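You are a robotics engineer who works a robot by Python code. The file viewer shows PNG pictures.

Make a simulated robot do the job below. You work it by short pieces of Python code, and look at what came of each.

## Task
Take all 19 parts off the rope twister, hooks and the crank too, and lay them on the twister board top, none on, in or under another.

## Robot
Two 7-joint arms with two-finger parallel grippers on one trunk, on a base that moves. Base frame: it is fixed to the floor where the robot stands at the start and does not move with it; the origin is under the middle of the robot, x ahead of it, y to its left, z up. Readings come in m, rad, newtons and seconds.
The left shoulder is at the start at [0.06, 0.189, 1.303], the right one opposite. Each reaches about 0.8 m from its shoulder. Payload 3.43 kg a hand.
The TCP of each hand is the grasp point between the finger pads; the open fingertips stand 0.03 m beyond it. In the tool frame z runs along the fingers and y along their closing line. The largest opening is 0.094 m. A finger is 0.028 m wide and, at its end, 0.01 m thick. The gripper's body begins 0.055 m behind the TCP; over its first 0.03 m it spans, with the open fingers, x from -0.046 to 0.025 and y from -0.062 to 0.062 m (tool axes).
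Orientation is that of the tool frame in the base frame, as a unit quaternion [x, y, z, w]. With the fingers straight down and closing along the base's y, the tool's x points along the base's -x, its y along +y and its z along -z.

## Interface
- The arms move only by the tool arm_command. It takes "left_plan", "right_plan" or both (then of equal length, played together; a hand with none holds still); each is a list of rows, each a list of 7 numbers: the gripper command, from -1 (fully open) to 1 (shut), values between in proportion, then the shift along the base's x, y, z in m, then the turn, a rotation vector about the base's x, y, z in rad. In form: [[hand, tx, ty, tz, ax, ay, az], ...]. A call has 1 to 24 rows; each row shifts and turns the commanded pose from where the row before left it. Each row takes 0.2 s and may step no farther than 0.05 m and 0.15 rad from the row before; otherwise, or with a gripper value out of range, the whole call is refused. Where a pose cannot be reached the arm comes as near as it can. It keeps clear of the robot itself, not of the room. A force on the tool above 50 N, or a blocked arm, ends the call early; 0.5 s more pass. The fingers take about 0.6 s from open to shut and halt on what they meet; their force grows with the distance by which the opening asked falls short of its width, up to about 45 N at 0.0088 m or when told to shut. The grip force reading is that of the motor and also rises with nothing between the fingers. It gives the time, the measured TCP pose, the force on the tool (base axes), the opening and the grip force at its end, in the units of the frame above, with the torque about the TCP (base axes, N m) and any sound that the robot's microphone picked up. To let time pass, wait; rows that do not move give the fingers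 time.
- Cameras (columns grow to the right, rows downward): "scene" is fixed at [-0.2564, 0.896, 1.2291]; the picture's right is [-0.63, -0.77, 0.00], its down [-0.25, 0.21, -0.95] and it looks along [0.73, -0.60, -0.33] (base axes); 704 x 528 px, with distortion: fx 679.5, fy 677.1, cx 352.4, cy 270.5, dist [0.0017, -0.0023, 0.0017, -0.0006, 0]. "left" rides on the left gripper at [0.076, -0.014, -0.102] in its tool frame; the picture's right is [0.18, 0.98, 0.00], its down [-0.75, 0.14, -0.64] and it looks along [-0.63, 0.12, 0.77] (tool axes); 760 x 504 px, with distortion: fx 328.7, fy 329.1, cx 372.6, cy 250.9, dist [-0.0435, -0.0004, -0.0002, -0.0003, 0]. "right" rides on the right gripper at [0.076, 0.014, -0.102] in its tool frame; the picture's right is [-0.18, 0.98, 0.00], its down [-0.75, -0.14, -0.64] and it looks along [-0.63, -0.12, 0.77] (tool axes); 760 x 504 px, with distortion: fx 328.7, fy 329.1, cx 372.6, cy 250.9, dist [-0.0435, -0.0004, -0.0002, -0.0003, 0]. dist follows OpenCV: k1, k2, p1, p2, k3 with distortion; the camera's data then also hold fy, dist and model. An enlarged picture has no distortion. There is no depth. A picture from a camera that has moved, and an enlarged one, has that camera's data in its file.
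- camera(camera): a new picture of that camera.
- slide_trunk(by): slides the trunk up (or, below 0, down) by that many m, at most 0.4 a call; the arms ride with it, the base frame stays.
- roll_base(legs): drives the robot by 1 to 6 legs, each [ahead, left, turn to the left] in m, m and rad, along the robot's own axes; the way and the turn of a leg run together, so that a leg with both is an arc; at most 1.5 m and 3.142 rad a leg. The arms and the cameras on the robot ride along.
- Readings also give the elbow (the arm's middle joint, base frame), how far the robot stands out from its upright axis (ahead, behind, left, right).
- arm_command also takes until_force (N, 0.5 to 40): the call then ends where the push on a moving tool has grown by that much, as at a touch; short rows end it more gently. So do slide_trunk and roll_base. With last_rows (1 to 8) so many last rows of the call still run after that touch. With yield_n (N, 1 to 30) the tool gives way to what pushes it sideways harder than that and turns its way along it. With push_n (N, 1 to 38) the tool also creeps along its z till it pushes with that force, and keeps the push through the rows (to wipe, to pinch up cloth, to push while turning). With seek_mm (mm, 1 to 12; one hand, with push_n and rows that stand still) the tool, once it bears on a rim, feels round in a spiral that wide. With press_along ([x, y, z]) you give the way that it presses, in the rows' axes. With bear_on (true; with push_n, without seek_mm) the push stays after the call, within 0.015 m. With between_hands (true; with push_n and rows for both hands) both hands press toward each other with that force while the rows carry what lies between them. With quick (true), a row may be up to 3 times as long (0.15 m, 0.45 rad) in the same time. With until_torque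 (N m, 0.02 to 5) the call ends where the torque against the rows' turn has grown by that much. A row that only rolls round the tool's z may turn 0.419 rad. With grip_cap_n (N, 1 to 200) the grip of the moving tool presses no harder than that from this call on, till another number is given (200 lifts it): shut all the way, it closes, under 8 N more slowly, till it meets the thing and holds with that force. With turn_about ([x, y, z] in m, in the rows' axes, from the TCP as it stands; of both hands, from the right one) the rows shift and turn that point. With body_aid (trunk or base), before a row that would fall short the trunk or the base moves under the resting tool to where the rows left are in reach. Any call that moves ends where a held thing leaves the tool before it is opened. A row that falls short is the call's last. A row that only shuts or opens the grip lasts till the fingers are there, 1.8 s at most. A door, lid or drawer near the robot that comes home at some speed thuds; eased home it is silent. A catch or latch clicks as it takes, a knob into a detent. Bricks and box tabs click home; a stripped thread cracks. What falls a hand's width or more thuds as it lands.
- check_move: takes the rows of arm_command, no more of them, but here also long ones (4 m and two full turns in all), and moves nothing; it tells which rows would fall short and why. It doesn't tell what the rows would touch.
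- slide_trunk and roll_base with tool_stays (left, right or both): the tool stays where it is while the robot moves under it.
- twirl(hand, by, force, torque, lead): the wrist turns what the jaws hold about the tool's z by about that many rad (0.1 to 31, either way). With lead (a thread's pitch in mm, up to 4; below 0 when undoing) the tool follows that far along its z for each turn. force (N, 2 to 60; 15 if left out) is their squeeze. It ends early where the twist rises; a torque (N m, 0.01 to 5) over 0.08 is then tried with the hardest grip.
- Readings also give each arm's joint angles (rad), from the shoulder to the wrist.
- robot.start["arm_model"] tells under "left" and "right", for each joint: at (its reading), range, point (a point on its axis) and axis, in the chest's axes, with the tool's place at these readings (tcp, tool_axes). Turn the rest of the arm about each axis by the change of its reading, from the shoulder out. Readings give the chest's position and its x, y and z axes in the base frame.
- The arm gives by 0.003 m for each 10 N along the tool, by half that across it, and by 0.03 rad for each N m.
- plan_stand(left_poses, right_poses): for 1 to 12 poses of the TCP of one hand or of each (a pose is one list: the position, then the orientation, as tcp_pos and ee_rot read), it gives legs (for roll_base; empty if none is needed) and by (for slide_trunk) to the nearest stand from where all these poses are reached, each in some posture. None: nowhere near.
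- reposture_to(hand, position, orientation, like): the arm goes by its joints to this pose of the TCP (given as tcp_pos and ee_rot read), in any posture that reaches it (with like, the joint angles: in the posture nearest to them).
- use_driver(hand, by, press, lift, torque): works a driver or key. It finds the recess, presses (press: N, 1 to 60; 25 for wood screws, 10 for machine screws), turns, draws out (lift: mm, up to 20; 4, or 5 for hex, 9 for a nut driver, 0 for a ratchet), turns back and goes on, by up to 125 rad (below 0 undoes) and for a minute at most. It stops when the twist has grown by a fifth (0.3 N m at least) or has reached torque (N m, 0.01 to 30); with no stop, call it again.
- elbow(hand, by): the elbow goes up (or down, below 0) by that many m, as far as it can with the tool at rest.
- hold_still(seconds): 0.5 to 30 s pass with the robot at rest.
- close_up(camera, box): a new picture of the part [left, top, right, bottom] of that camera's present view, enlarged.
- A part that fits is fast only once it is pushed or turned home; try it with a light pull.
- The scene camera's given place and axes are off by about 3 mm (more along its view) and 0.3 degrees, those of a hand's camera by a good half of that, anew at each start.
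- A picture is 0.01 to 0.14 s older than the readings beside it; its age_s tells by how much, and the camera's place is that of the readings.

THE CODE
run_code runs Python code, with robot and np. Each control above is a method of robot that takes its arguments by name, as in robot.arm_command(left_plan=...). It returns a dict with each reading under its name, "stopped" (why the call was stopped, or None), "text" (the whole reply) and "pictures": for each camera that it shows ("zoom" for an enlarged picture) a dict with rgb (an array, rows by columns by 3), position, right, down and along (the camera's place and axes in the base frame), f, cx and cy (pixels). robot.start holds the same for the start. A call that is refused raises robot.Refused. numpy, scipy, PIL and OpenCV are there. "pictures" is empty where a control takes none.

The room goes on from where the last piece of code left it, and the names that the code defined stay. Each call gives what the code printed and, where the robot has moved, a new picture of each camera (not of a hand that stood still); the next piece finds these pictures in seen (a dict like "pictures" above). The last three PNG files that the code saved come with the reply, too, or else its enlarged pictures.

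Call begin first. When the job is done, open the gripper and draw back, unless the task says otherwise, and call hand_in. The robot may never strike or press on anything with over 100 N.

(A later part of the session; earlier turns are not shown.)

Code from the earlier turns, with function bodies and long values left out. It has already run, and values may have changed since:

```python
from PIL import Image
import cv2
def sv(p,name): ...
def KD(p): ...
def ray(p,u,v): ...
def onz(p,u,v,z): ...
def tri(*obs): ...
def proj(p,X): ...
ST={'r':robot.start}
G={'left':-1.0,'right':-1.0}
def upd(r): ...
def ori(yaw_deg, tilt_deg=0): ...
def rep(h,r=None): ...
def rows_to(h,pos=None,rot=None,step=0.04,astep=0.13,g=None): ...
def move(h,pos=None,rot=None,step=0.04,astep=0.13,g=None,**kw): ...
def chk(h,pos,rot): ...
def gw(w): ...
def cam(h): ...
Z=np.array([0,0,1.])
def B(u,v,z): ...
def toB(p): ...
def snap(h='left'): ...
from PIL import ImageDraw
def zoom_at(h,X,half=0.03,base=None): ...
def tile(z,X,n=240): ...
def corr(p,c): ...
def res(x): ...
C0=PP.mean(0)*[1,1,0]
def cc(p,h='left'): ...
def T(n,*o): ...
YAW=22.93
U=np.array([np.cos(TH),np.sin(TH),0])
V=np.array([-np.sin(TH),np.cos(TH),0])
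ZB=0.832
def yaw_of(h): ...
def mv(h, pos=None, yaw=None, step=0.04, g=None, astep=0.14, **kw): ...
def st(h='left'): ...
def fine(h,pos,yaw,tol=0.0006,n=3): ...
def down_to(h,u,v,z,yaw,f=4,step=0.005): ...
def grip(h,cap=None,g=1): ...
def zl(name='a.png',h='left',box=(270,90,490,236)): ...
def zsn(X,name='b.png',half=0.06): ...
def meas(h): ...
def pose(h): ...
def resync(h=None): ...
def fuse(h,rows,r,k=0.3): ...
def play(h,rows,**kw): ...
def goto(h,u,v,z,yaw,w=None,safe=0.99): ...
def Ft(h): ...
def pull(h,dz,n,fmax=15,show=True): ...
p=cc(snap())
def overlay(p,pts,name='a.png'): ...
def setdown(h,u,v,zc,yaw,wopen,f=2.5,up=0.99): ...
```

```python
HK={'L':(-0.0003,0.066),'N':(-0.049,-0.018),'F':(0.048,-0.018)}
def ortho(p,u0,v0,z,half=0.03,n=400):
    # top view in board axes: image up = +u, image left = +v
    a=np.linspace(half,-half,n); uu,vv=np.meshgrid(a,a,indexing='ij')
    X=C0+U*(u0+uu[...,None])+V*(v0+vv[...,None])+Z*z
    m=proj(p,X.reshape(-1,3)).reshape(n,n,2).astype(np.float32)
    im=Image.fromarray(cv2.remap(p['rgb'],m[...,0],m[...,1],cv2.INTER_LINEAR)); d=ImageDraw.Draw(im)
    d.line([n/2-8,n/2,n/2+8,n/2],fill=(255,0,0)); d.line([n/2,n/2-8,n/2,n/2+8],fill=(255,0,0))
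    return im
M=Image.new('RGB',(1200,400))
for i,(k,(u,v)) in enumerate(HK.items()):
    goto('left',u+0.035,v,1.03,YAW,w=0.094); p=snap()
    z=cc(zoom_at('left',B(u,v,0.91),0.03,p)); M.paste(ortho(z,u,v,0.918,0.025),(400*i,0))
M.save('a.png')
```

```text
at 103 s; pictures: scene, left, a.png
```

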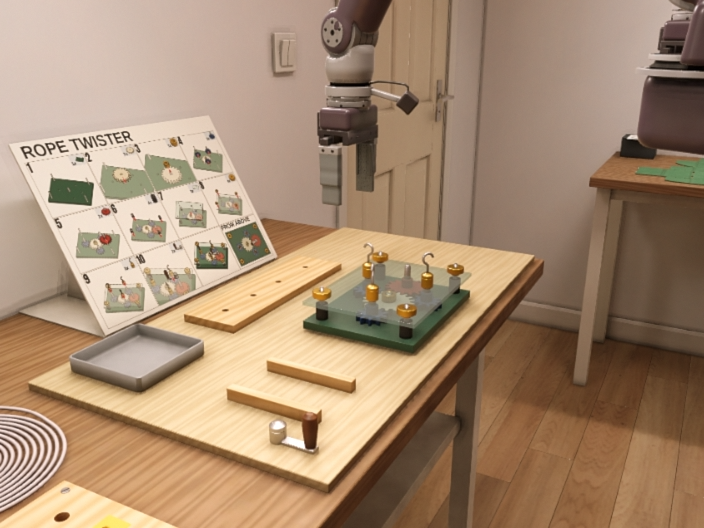

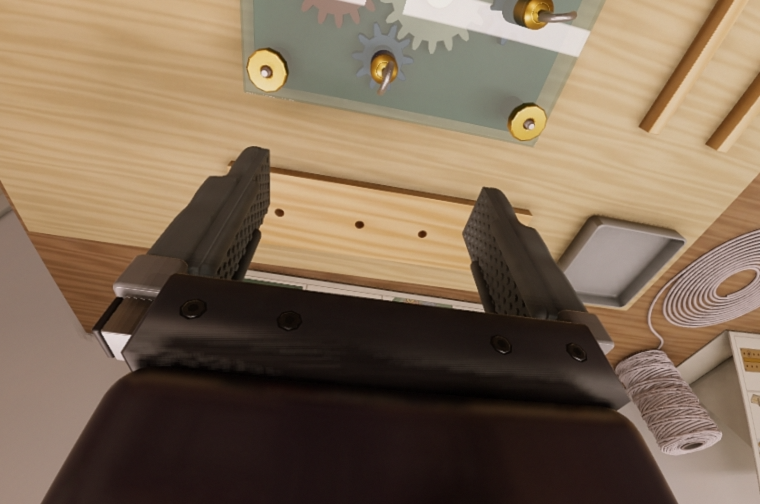

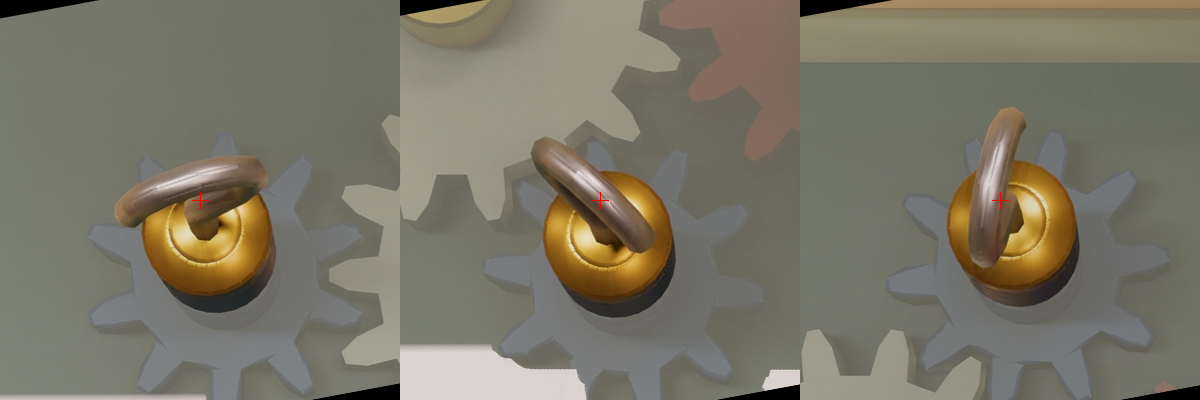

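```python
def take(h,u,v,z,yaw,w,cap0=15,cap=40):
    goto(h,u,v,max(z+0.035,0.95),yaw,w=w)
    if down_to(h,u,v,z,yaw): st(h); return False
    r=grip(h,cap=cap0); F=np.array(r[h+'_mean force']); R=pose(h)[1]; yax=R.apply([0,1,0]); fy=F@yax
    print('w',r[h+'_grip_width'],'Fy %.1f'%fy,F)
    if abs(fy)>2:
        d=yax*np.clip(fy*0.00018,-0.002,0.002); play(h,[[1,d[0],d[1],0,0,0,0]]+[[1,0,0,0,0,0,0]]*2)
    r=grip(h,cap=cap); print(r[h+'_mean force']); st(h); return True
if take('left',*HK['L'],0.912,YAW-74,0.034):
    pull('left',0.001,8)
zsn(B(0,0.03,0.89),half=0.07)
```

```text
w 0.0176 Fy 2.1 [1.82 1.16 0.04]
[2.51, 1.79, -0.35]
left B [0.0002 0.0652 0.9112] yaw -51.1 tilt 0.08 F [3.0, 2.0, 0.2] T [0.1, -0.19, 0.03] w 0.0169 gf 36.1 []
z 0.9119 [ 2.71  1.13 -2.11] [0.06, -0.16, -0.01] 0.0169
z 0.9124 [ 2.65 -0.57 -5.04] [0.01, -0.09, -0.05] 0.0169
['heard: pop']
z 0.9137 [ 1.21  0.89 -1.46] [0.05, -0.07, -0.01] 0.0169
z 0.9146 [ 0.27  0.54 -0.34] [-0.03, 0.0, -0.01] 0.0169
z 0.9160 [ 0.71  0.54 -0.93] [0.02, -0.02, 0.0] 0.0169
z 0.9168 [ 1.39  0.02 -0.52] [-0.01, -0.04, 0.01] 0.0169
z 0.9174 [ 1.2   0.2  -0.19] [-0.01, -0.05, -0.03] 0.0169
z 0.9185 [ 1.26 -0.29 -1.05] [-0.01, -0.05, -0.02] 0.0169
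at 120 s; pictures: scene, left, b.png
```

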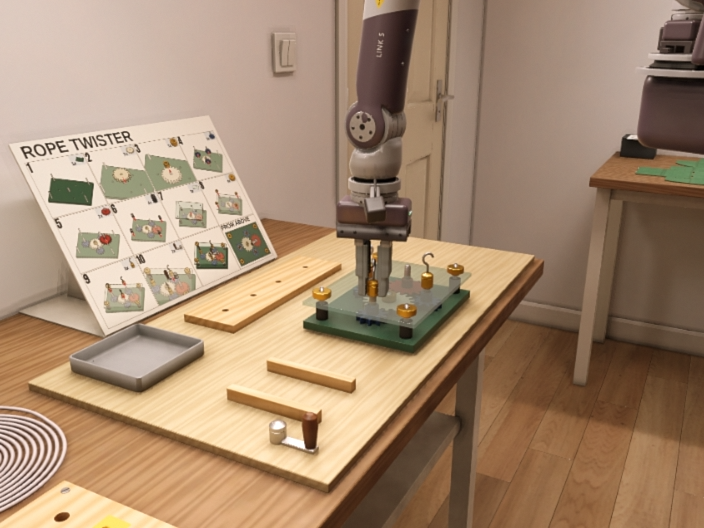

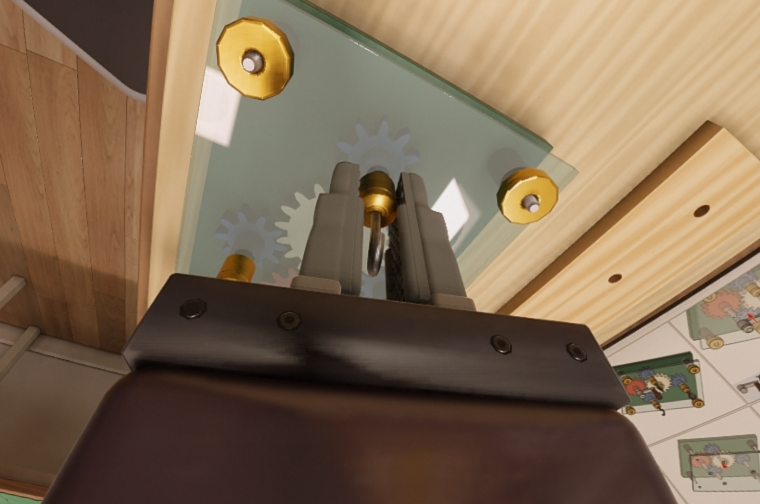

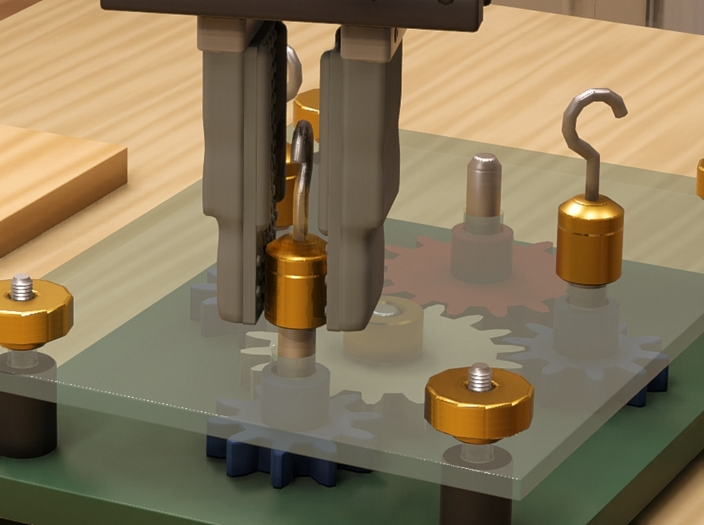

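```python
def setdown(h,u,v,zc,yaw,wopen,f=2.5,up=0.99,pre=0.006):
    mv(h,B(u,v,zc+pre),yaw,step=0.015)
    r=play(h,[[G[h],0,0,-0.001,0,0,0]]*20,until_force=f); st(h)
    if not r['stopped']: print('NO TOUCH'); return False
    play(h,[[gw(wopen),0,0,0,0,0,0]]*3)
    play(h,[[G[h],0,0,0.01,0,0,0]]*5)
    p,R=pose(h); mv(h,[p[0],p[1],up])
    return True
r=play('left',[[1,0,0,0.004,0,0,0]]*6,until_force=6); st()
assert not r['stopped']
goto('left',0.045,0.362,0.92,YAW)
assert setdown('left',0.045,0.362,0.864,YAW,0.028)
if take('left',*HK['N'],0.912,YAW+46,0.034):
    pull('left',0.001,7)
zsn(B(-0.02,0.0,0.89),half=0.07)
```

```text
left B [-0.0006  0.0654  0.9427] yaw -51.1 tilt 0.26 F [0.5, -0.4, -1.2] T [0.01, -0.02, -0.01] w 0.0169 gf 36.7 []
STOP stopped in row 9 (left hand): the force on the tool changed by as much as was asked; the c
left B [0.0443 0.3621 0.863 ] yaw 22.9 tilt 0.08 F [0.1, -0.1, 0.8] T [-0.05, 0.0, 0.0] w 0.0169 gf 36.6 []
w 0.0172 Fy -0.2 [0.51 0.68 2.27]
[-0.34, 0.01, 0.07]
left B [-0.0486 -0.0181  0.9133] yaw 68.8 tilt 0.06 F [0.3, -0.8, 0.9] T [0.0, -0.02, -0.01] w 0.0169 gf 36.8 []
z 0.9142 [ 0.26 -0.34  0.09] [0.0, 0.02, -0.01] 0.0169
z 0.9149 [-0.57  0.46 -2.1 ] [0.02, 0.01, 0.0] 0.0169
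z 0.9154 [ 0.   -0.42 -3.  ] [-0.08, 0.02, -0.01] 0.0169
z 0.9157 [-0.45 -2.08 -5.66] [-0.06, 0.02, 0.01] 0.0169
['heard: pop']
z 0.9167 [-0.3  -0.26  0.12] [0.0, -0.01, 0.03] 0.0169
z 0.9173 [-0.18  0.38 -0.22] [-0.01, 0.03, 0.01] 0.0169
z 0.9187 [ 0.58  0.02 -0.29] [0.01, -0.02, 0.03] 0.0169
at 149 s; pictures: scene, left, b.png
```

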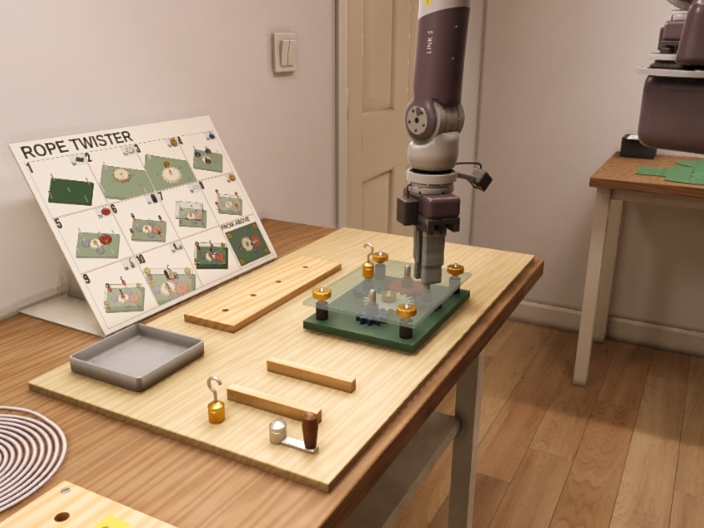

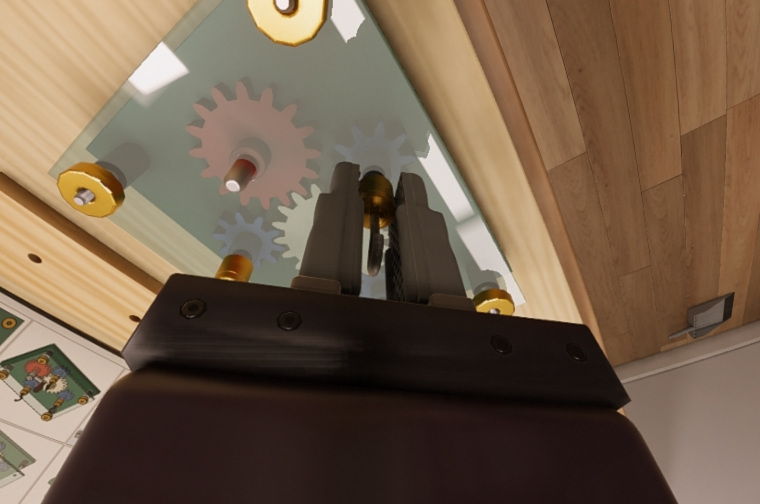

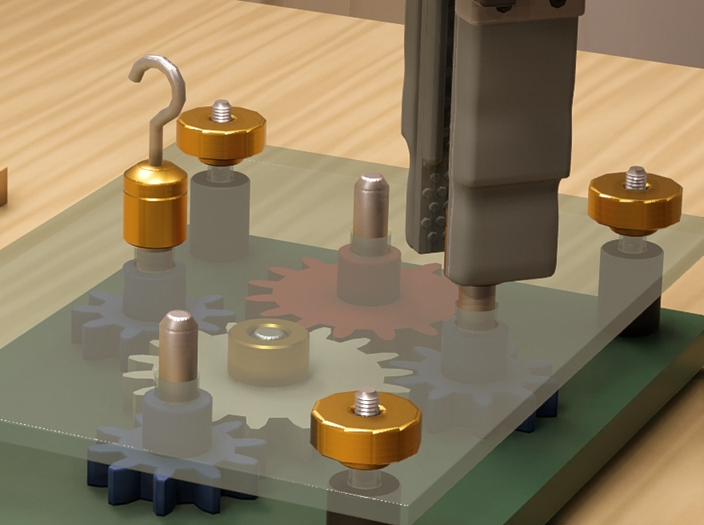

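```python
r=play('left',[[1,0,0,0.004,0,0,0]]*6,until_force=6); st()
assert not r['stopped']
goto('left',0.002,0.362,0.93,YAW)
assert setdown('left',0.002,0.362,0.864,YAW,0.028)
assert take('left',*HK['F'],0.912,YAW-11,0.034)
assert pull('left',0.001,7)
r=play('left',[[1,0,0,0.004,0,0,0]]*6,until_force=6); st()
assert not r['stopped']
goto('left',0.05,0.279,0.95,YAW); st()
chk('left',B(0.09,0.279,0.864),ori(YAW))
```

```text
left B [-0.0485 -0.0177  0.9435] yaw 68.7 tilt 0.09 F [-0.1, 0.7, -0.5] T [0.0, -0.04, 0.03] w 0.0169 gf 35.9 []
STOP stopped in row 7 (left hand): the force on the tool changed by as much as was asked; the c
left B [0.0019 0.3616 0.8657] yaw 23.1 tilt 0.15 F [0.3, 0.1, 1.1] T [-0.03, 0.01, -0.04] w 0.0169 gf 36.2 []
w 0.0174 Fy 0.0 [0.66 0.15 0.35]
[-0.28, 1.82, 0.19]
left B [ 0.0474 -0.0178  0.9126] yaw 11.9 tilt 0.07 F [-0.1, 2.6, -0.4] T [0.1, 0.04, -0.02] w 0.0171 gf 36.4 []
z 0.9135 [-1.48  1.51 -0.04] [0.13, 0.08, -0.03] 0.0171
z 0.9141 [-0.71  1.26 -0.97] [0.11, 0.06, -0.04] 0.0171
z 0.9146 [-1.24  1.26 -3.53] [0.11, 0.09, -0.03] 0.0171
z 0.9149 [-0.83  1.38 -4.57] [0.1, 0.08, 0.02] 0.0171
['heard: pop']
z 0.9165 [-0.14  0.11 -0.21] [0.02, -0.01, 0.01] 0.0171
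z 0.9180 [ 0.29  0.36 -0.06] [0.0, 0.01, 0.01] 0.0171
z 0.9190 [-0.22  0.14 -0.22] [-0.01, -0.01, 0.0] 0.0171
left B [ 0.047  -0.0178  0.9434] yaw 11.9 tilt 0.12 F [0.4, 0.1, -0.7] T [0.03, 0.04, -0.03] w 0.0171 gf 35.7 []
left B [0.0502 0.2788 0.95  ] yaw 22.9 tilt 0.11 F [-0.8, -0.1, -0.9] T [0.0, -0.03, 0.06] w 0.0171 gf 36.5 []
every row is in reach
at 184 s; pictures: scene, left
```

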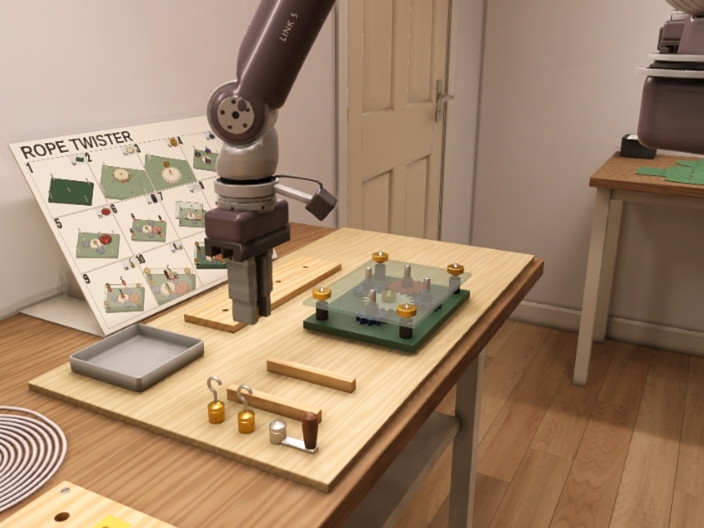

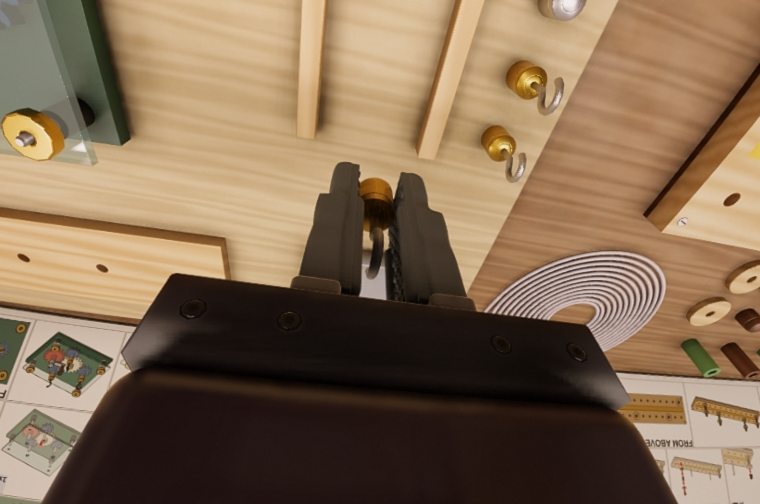

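```python
chk('left',B(0.095,0.335,0.864),ori(YAW))
t=robot.check_move(left_plan=[[float(x) for x in r] for r in rows_to('left',B(0.095,0.335,0.86),ori(YAW))])['text']
tgt=(0.095,0.335) if 'every row' in t else (0.095,0.29)
mv('left',B(*tgt,0.95),YAW); mv('left',B(*tgt,0.92),YAW)
assert setdown('left',*tgt,0.865,YAW,0.028)
NUT={'nl':(-0.065,0.095),'fl':(0.065,0.095),'nr':(-0.065,-0.095),'fr':(0.065,-0.095)}
goto('left',*NUT['nl'],0.94,YAW,w=0.042)
p=snap(); z=cc(zoom_at('left',B(*NUT['nl'],0.888),0.025,p)); ortho(z,*NUT['nl'],0.8934,0.025,600).save('a.png')
zsn(B(*NUT['nl'],0.88),half=0.03)
```

```text
every row is in reach
STOP stopped in row 8 (left hand): the force on the tool changed by as much as was asked; the c
left B [0.0955 0.3348 0.8659] yaw 22.9 tilt 0.12 F [0.4, -1.0, 1.0] T [-0.05, 0.01, 0.04] w 0.0171 gf 36.7 []
at 198 s; pictures: scene, left, a.png, b.png
```

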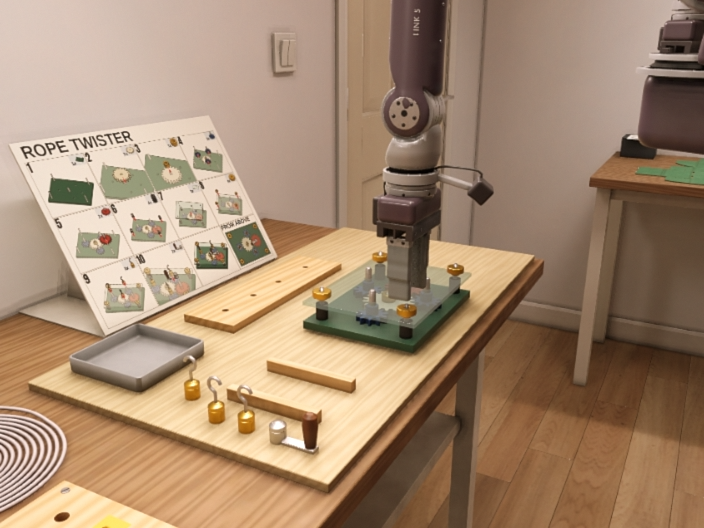

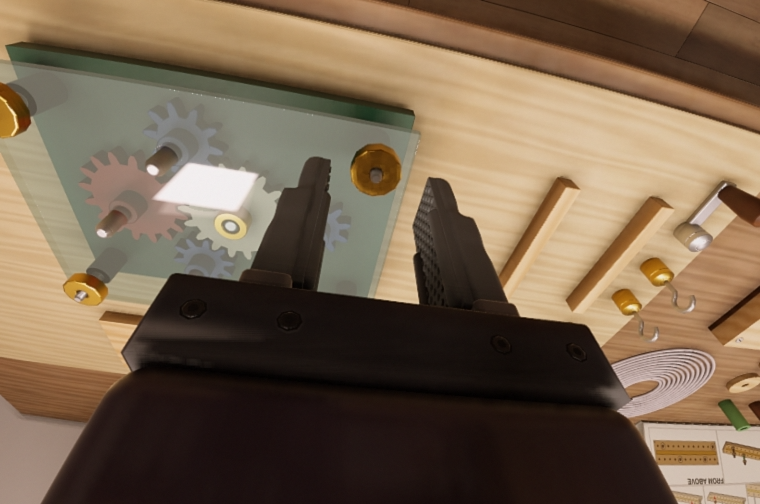

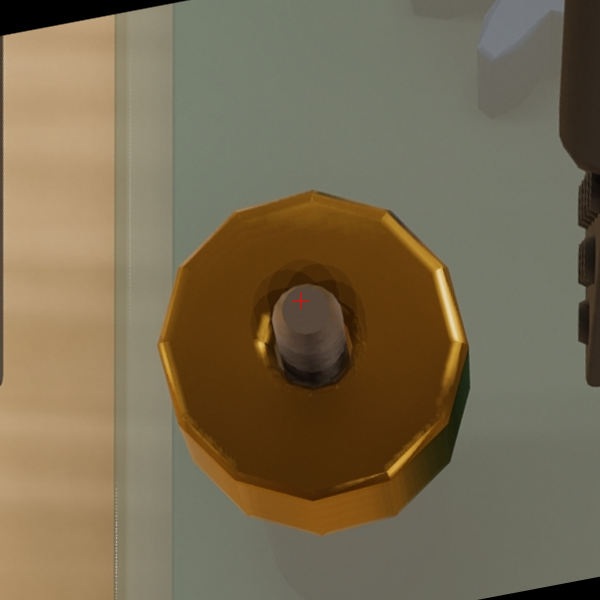

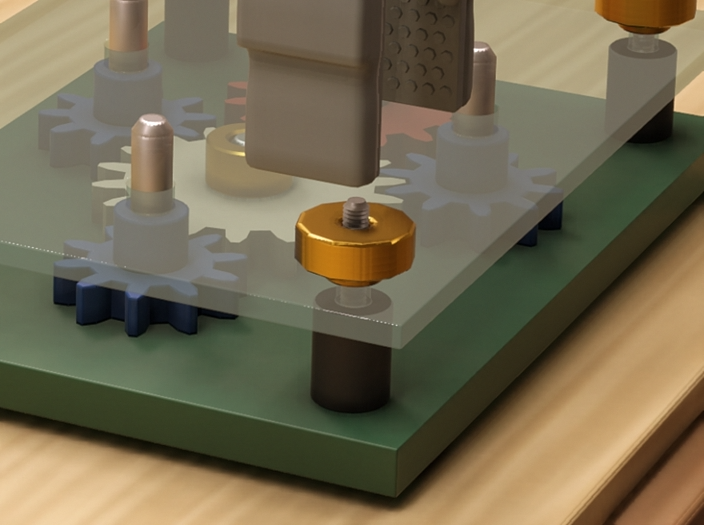

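```python
assert take('left',-0.0652,0.0948,0.9095,YAW,0.042,cap=200)
r=upd(robot.twirl(hand='left',by=-6.28,force=25,lead=-1.0)); resync('left'); print(r['text']); st()
zsn(B(*NUT['nl'],0.88),half=0.03)
```

```text
w 0.0264 Fy 1.6 [-0.68  1.4   0.12]
[-1.1, 1.77, 0.36]
left B [-0.0655  0.0946  0.9091] yaw 23.1 tilt 0.18 F [-1.1, 1.7, -0.2] T [0.06, 0.02, -0.05] w 0.0255 gf 43.0 []
time: 227.0
left_tcp_pos: [0.3424, 0.3152, 0.9089]
left_ee_rot: [0.979, 0.201, -0.004, 0.003]
left_ft_force: [-1.1, -0.2, -0.4]
left_mean force: [0.48, -0.33, -0.16]
left_wrist_torque: [-0.02, 0.0, 0.01]
left_grip_width: 0.0411
left_grasp_force: 0.1
left_joint angles: [0.424, 0.836, 0.682, 1.632, 1.644, 0.003, 1.478]
left_elbow: [0.3095, 0.3017, 1.3861]
right_tcp_pos: [0.2787, -0.2211, 1.1504]
right_ee_rot: [0.0, 1.0, 0.001, -0.001]
right_ft_force: [0.6, 0.8, 0.3]
right_mean force: [-0.02, 0.06, -0.18]
right_wrist_torque: [-0.02, -0.01, 0.03]
right_grip_width: 0.0938
right_grasp_force: 0.1
right_joint angles: [0.152, -0.182, 0.656, 2.231, 0.007, 0.436, -0.159]
right_elbow: [0.1327, -0.1979, 1.5846]
trunk travel left (down, up): [-0.878, 0.112]
robot x, y, heading: [-0.0026, 0.0001, -0.001]
stands out: [0.435, 0.23, 0.384, 0.283]
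chest position: [0.0009, 0.0006, 1.3058]
chest axes: [[1.0, 0.0, -0.0011], [0.0, 1.0, -0.0005], [0.0011, 0.0005, 1.0]]
fingers rolled: -6.283
strokes: 3
left B [-0.0646  0.0951  0.9089] yaw 203.2 tilt 0.57 F [-1.1, -0.2, -0.4] T [-0.02, 0.0, 0.01] w 0.0411 gf 0.1 []
at 227 s; pictures: scene, left, b.png
```

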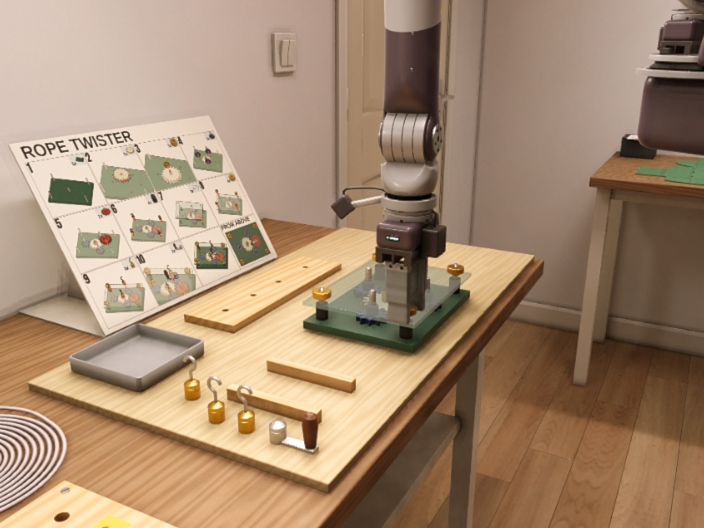

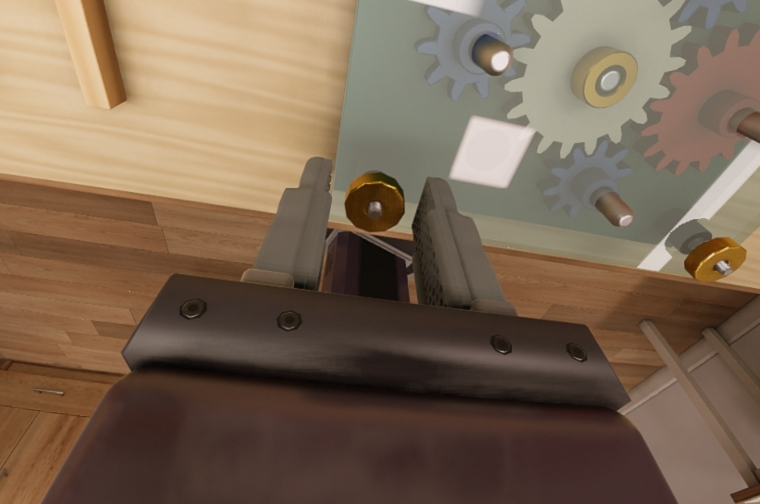

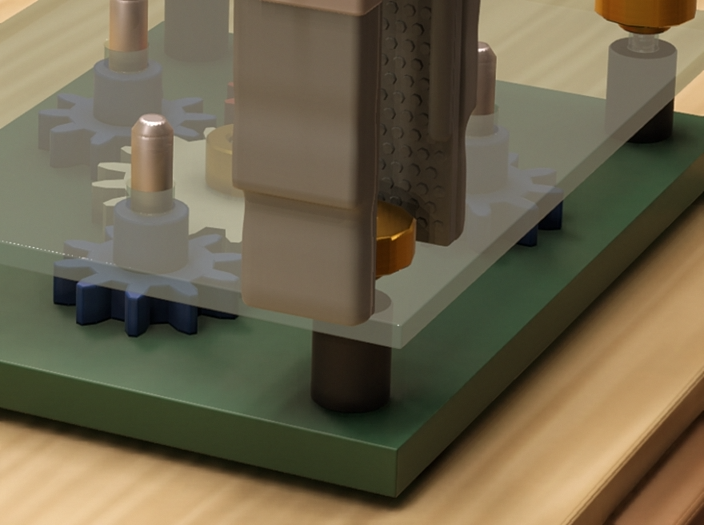

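```python
old=np.array(Image.open('b.png'))
mv('left',B(-0.0652,0.0948,0.911),136); st(); print(ST['r']['left_joint angles'])
old0=None
z=zsn(B(*NUT['nl'],0.88),half=0.03)
```

```text
left B [-0.0651  0.0949  0.9102] yaw 136.0 tilt 0.05 F [2.3, 0.9, -5.1] T [0.04, -0.05, 0.03] w 0.0254 gf 44.3 []
[0.422, 0.798, 0.749, 1.595, 1.054, -0.002, 0.897]
at 229 s; pictures: scene, left, b.png
```

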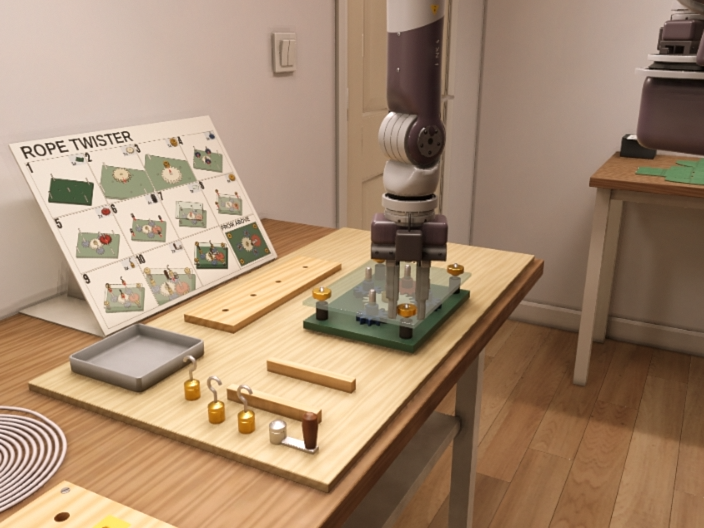

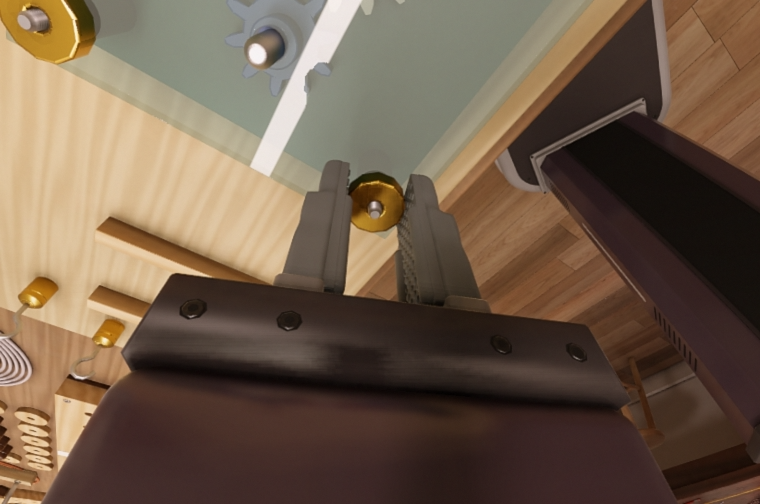

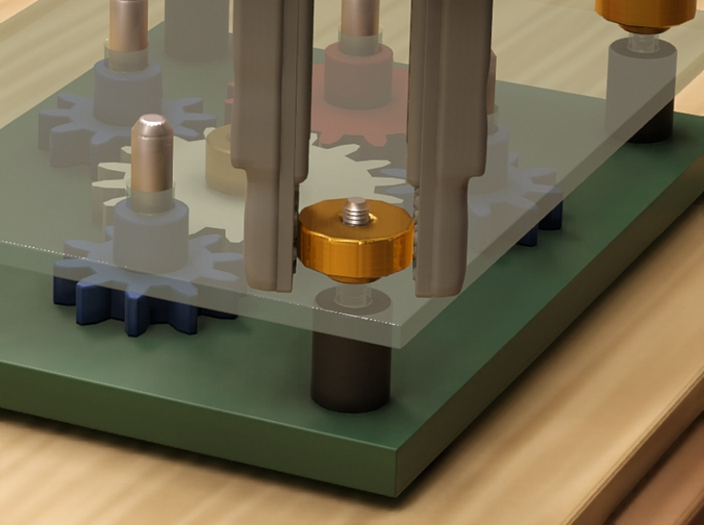

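```python
def tw(h,by=-31,force=20,lead=-1.0):
    r=upd(robot.twirl(hand=h,by=by,force=force,lead=lead)); resync(h)
    t=r['text'].split('\n'); i=[k for k,l in enumerate(t) if l.startswith('chest axes')][0]
    print(t[i+1:],'stopped:',r['stopped']); st(h)
    G[h]=1.0 if r[h+'_grasp_force']>3 else gw(r[h+'_grip_width'])
    return r
play('left',[[gw(0.04),0,0,0,0,0,0]]*3)
mv('left',B(-0.0652,0.0948,0.9100),YAW+30)
r=tw('left')
z=zsn(B(*NUT['nl'],0.88),half=0.03); zl()
```

```text
['fingers rolled: -20.595', 'strokes: 7', 'stopped: it has come off its thread and is still held'] stopped: it has come off its thread and is still held
left B [-0.0651  0.0954  0.9205] yaw 334.5 tilt 0.34 F [0.1, 0.1, -0.5] T [-0.02, 0.02, 0.0] w 0.0257 gf 17.0 []
at 304 s; pictures: scene, left, b.png, a.png
```

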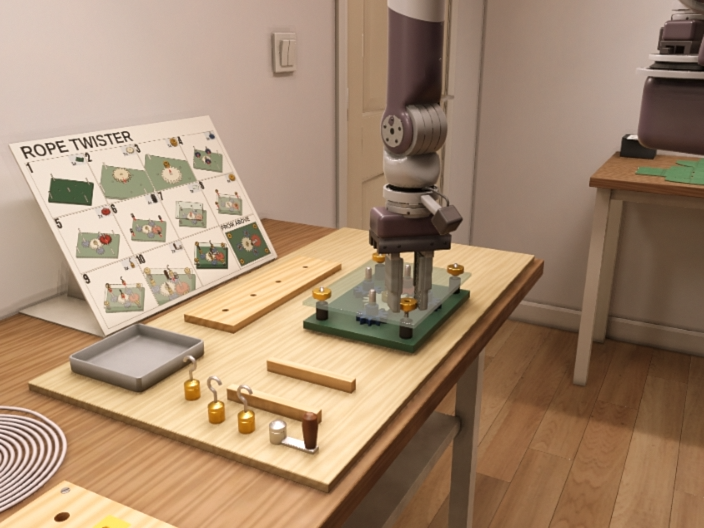

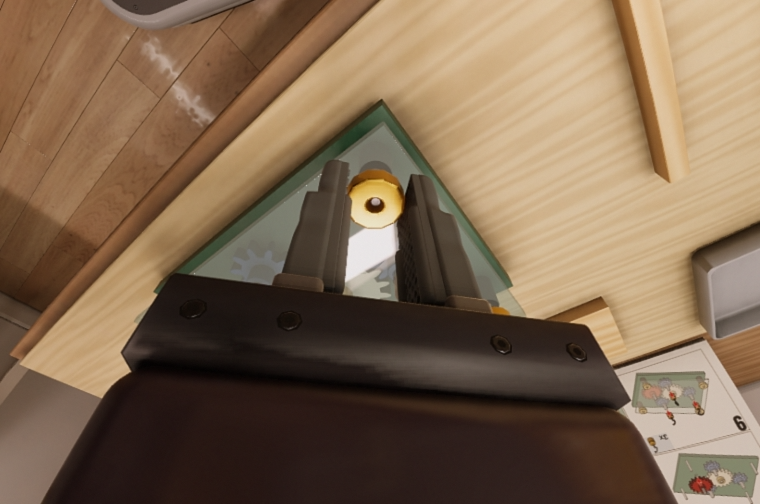

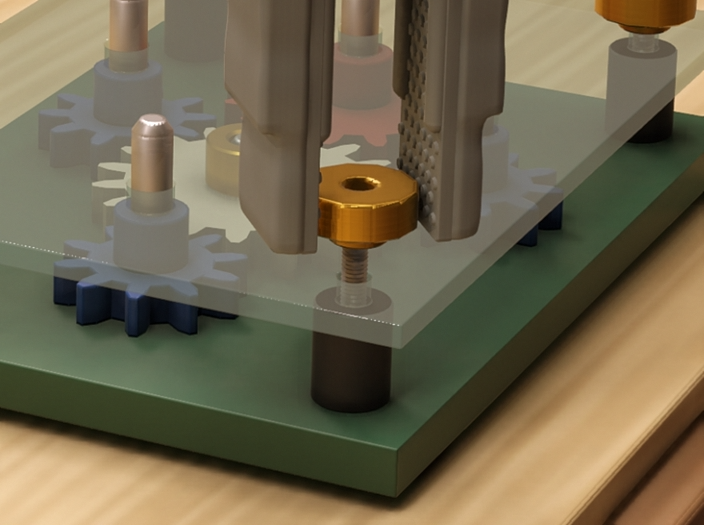

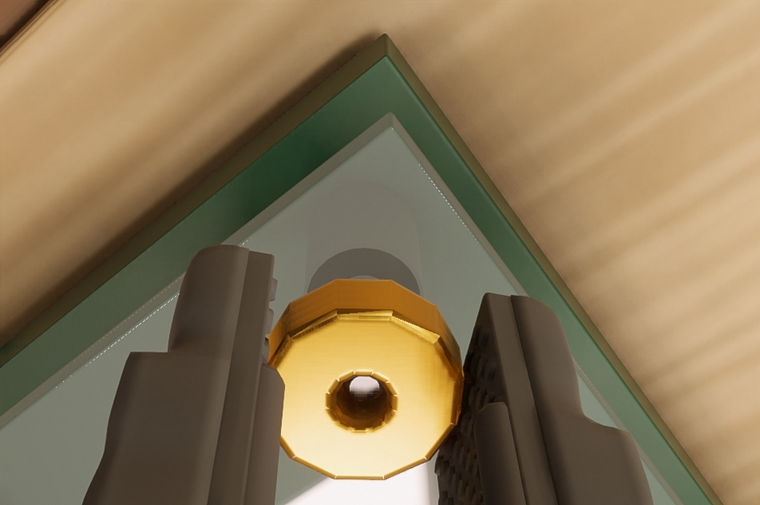

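```python
def carry_nut(u,v):
    r=play('left',[[1,0,0,0.003,0,0,0]]*7,until_force=5); st()
    assert not r['stopped'] and r['left_grip_width']>0.02
    p=toB(pose('left')[0]); mv('left',B(p[0],p[1],0.98)); mv('left',B(p[0],p[1],0.98),YAW+90)
    goto('left',u,v,0.91,YAW+90,safe=0.98); print(ST['r']['left_joint angles'])
    assert setdown('left',u,v,0.865,YAW+90,0.036,up=0.98)
carry_nut(0.06,0.279)
assert take('left',*NUT['fl'],0.9095,YAW,0.042,cap=200)
r=tw('left',force=25)
z=zsn(B(*NUT['fl'],0.88),half=0.03)
```

```text
left B [-0.0654  0.095   0.9416] yaw 334.5 tilt 0.34 F [-0.5, 0.0, -0.1] T [0.0, 0.02, 0.0] w 0.0256 gf 43.4 []
[0.813, 1.484, -0.255, 1.449, 0.003, 0.466, 1.148]
STOP stopped in row 9 (left hand): the force on the tool changed by as much as was asked; the c
left B [0.0603 0.2785 0.8657] yaw 113.1 tilt 0.10 F [-1.2, -0.1, -1.0] T [0.04, 0.03, 0.01] w 0.0256 gf 43.6 []
w 0.0262 Fy 0.8 [-1.11  0.41  1.01]
[-1.66, 0.85, 0.73]
left B [0.065  0.0955 0.9091] yaw 22.9 tilt 0.21 F [-1.5, 1.5, 0.2] T [-0.01, -0.07, 0.01] w 0.0258 gf 45.3 []
['fingers rolled: -18.326', 'strokes: 7'] stopped: None
left B [0.0666 0.0967 0.9135] yaw 173.6 tilt 0.77 F [-0.1, 0.0, -1.1] T [-0.02, 0.03, -0.02] w 0.0411 gf 0.1 []
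at 406 s; pictures: scene, left, b.png
```

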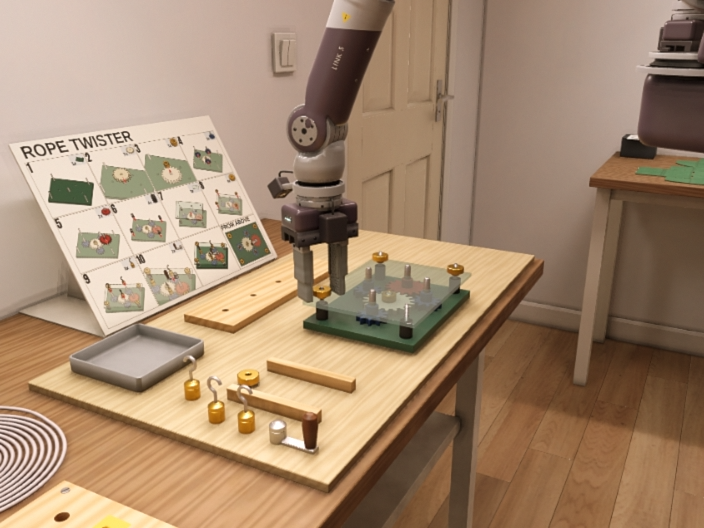

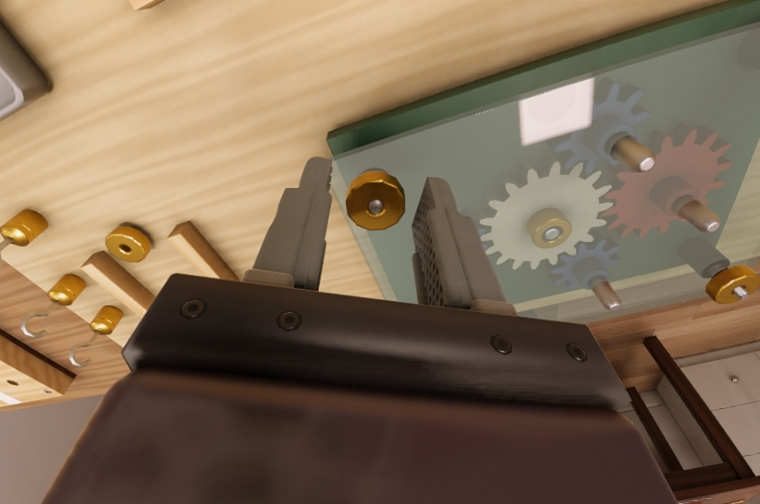

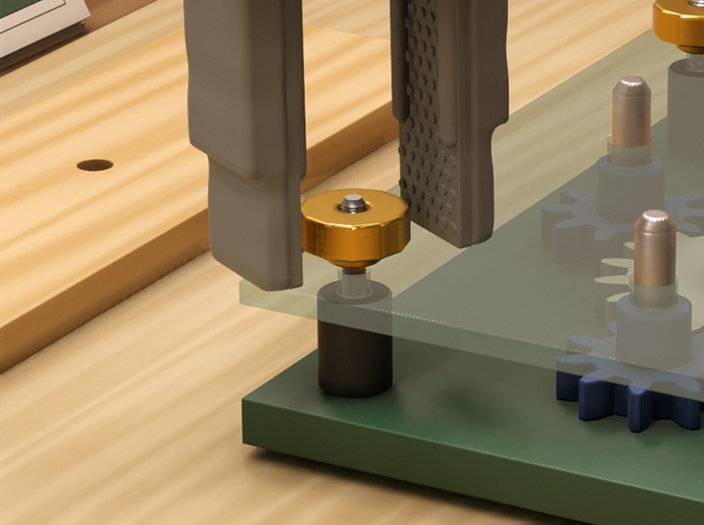

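```python
mv('left',B(0.065,0.0953,0.9125),YAW+60); mv('left',B(0.065,0.0953,0.9125),YAW+60); st()
r=tw('left',force=25)
z=zsn(B(*NUT['fl'],0.88),half=0.03)
```

```text
left B [0.0647 0.0948 0.9123] yaw 82.9 tilt 0.11 F [0.3, 0.8, 0.7] T [-0.04, 0.01, 0.02] w 0.0411 gf 0.1 []
['fingers rolled: -12.043', 'strokes: 7', 'stopped: it has come off its thread and is still held'] stopped: it has come off its thread and is still held
left B [0.0638 0.0965 0.9161] yaw 173.3 tilt 0.32 F [0.1, -0.8, 0.1] T [0.01, -0.03, 0.01] w 0.0257 gf 22.1 []
at 462 s; pictures: scene, left, b.png
```

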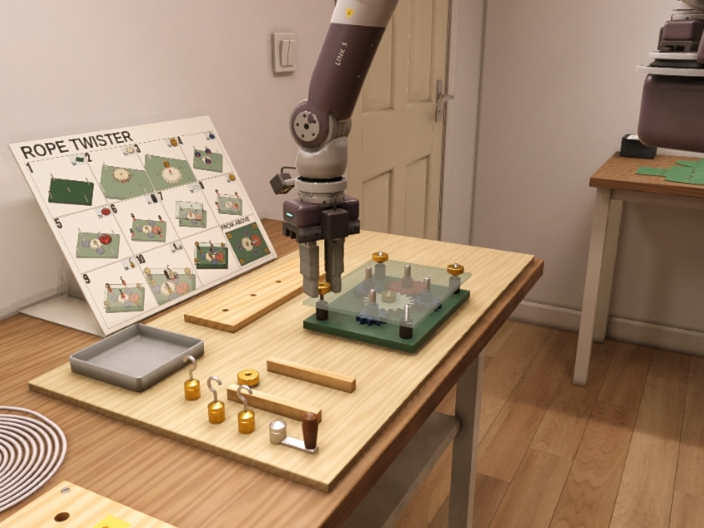

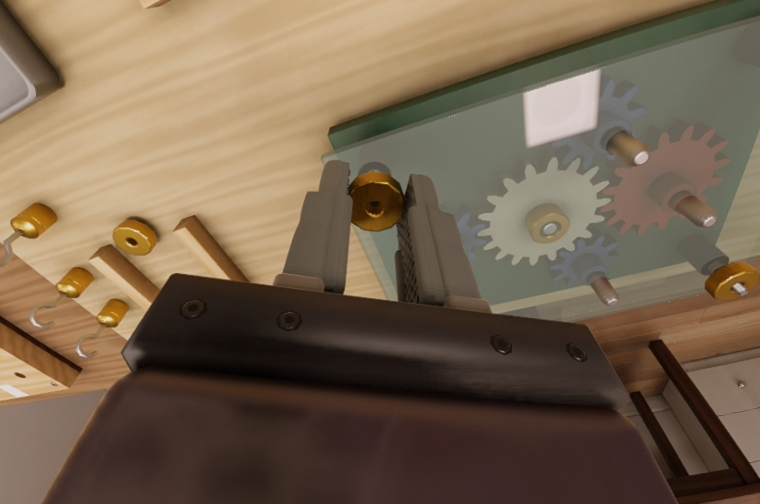

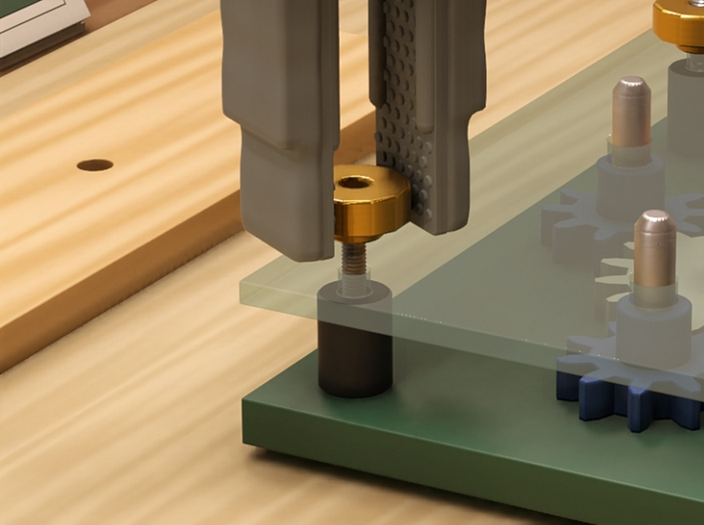

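```python
carry_nut(0.01,0.279)
def undo(k):
    assert take('left',*NUT[k],0.9095,YAW-40,0.042,cap=200)
    tot=0
    for i in range(3):
        r=tw('left',force=25)
        if r['stopped']: break
        tot+=float([l for l in r['text'].split('\n') if l.startswith('fingers rolled')][0].split(':')[1])
        zz=0.9095-tot/6.283*0.001
        mv('left',B(*NUT[k],zz),YAW-40); mv('left',B(*NUT[k],zz),YAW-40)
    zsn(B(*NUT[k],0.88),half=0.03)
undo('fr')
```

```text
left B [0.0642 0.096  0.9377] yaw 173.3 tilt 0.32 F [-0.2, -0.5, 0.1] T [-0.03, -0.01, 0.01] w 0.0254 gf 43.5 []
[0.86, 1.025, 0.557, 1.178, 0.005, 0.375, 1.107]
STOP stopped in row 10 (left hand): the force on the tool changed by as much as was asked; the 
left B [0.0102 0.2791 0.8638] yaw 113.0 tilt 0.17 F [0.0, 0.2, 1.5] T [0.0, 0.04, -0.01] w 0.0254 gf 43.5 []
w 0.0263 Fy 4.4 [ 1.    4.27 -0.16]
[-0.89, 2.13, 0.44]
left B [ 0.0663 -0.0948  0.909 ] yaw -17.0 tilt 0.15 F [0.0, 2.5, 0.5] T [0.01, -0.01, -0.01] w 0.0254 gf 42.8 []
['fingers rolled: -18.675', 'strokes: 7'] stopped: None
left B [ 0.0651 -0.0944  0.914 ] yaw 152.5 tilt 0.16 F [0.4, 0.0, 0.4] T [0.02, 0.03, -0.02] w 0.0407 gf 0.1 []
['fingers rolled: -9.25', 'strokes: 4', 'stopped: it has come off its thread and is still held'] stopped: it has come off its thread and is still held
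left B [ 0.0658 -0.0944  0.9164] yaw 152.8 tilt 0.32 F [0.3, 0.4, -0.2] T [0.0, 0.0, 0.0] w 0.0256 gf 22.3 []
at 600 s; pictures: scene, left, b.png
```

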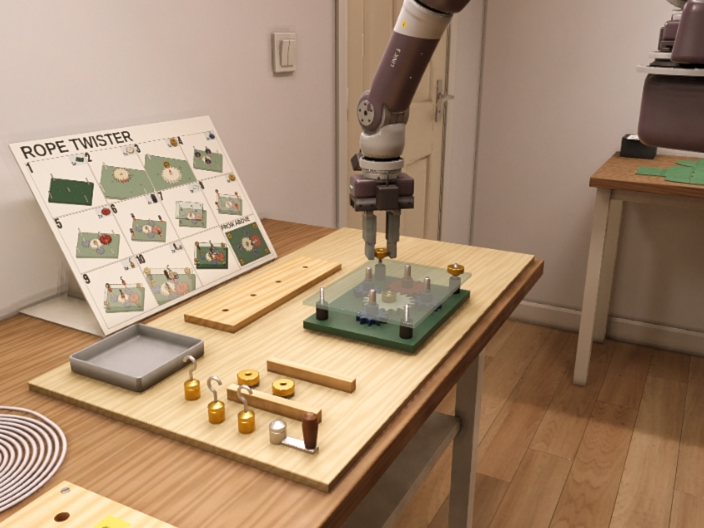

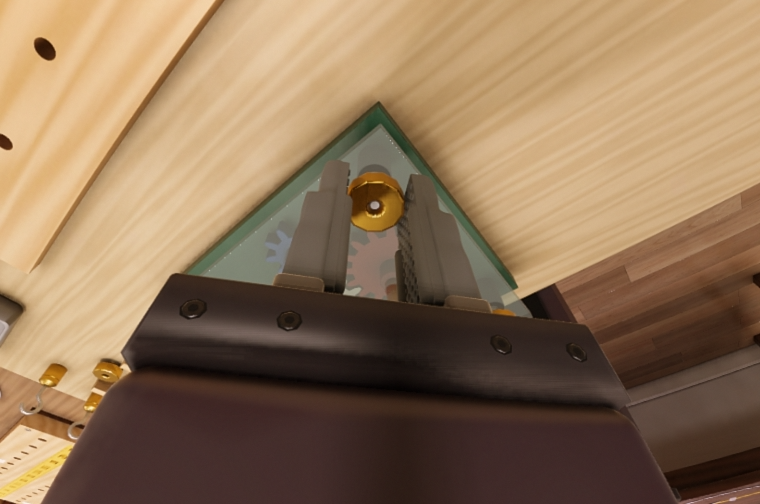

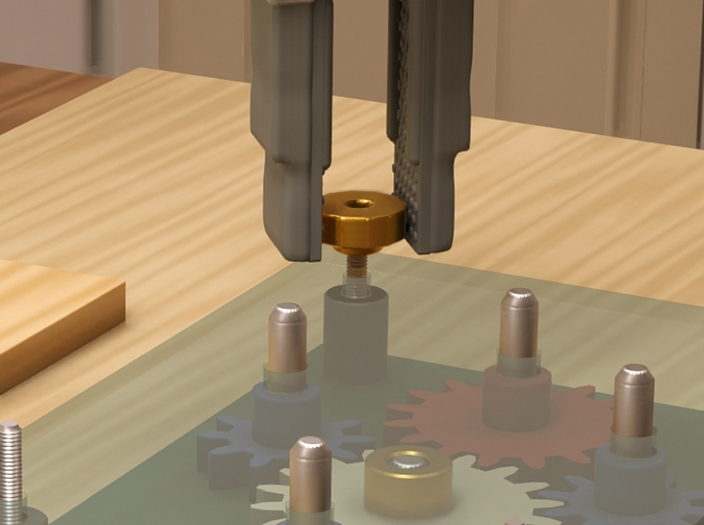

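```python
carry_nut(-0.04,0.279)
undo('nr')
```

```text
left B [ 0.0658 -0.0942  0.9379] yaw 152.8 tilt 0.35 F [-0.4, -0.1, -0.1] T [-0.01, 0.01, -0.02] w 0.0253 gf 43.6 []
[0.92, 0.908, 0.674, 1.309, 0.005, 0.253, 1.049]
STOP stopped in row 10 (left hand): the force on the tool changed by as much as was asked; the 
left B [-0.04    0.2788  0.8641] yaw 113.0 tilt 0.17 F [0.1, -0.1, 0.1] T [0.01, 0.0, -0.01] w 0.0253 gf 43.4 []
w 0.0263 Fy 2.4 [ 1.63  2.03 -0.04]
[0.05, 3.05, -0.28]
left B [-0.0648 -0.0935  0.9088] yaw -17.0 tilt 0.17 F [0.2, 3.3, -1.0] T [0.0, -0.08, -0.03] w 0.0257 gf 42.7 []
['fingers rolled: -18.5', 'strokes: 7'] stopped: None
left B [-0.0643 -0.0959  0.9123] yaw 142.8 tilt 0.77 F [0.7, -0.9, -0.1] T [0.01, -0.03, 0.01] w 0.0404 gf 0.0 []
['fingers rolled: -15.359', 'strokes: 6', 'stopped: it has come off its thread and is still held'] stopped: it has come off its thread and is still held
left B [-0.0632 -0.0944  0.9197] yaw 143.5 tilt 0.41 F [-0.2, 0.1, -0.8] T [-0.03, -0.02, 0.0] w 0.0259 gf 21.7 []
at 762 s; pictures: scene, left, b.png
```

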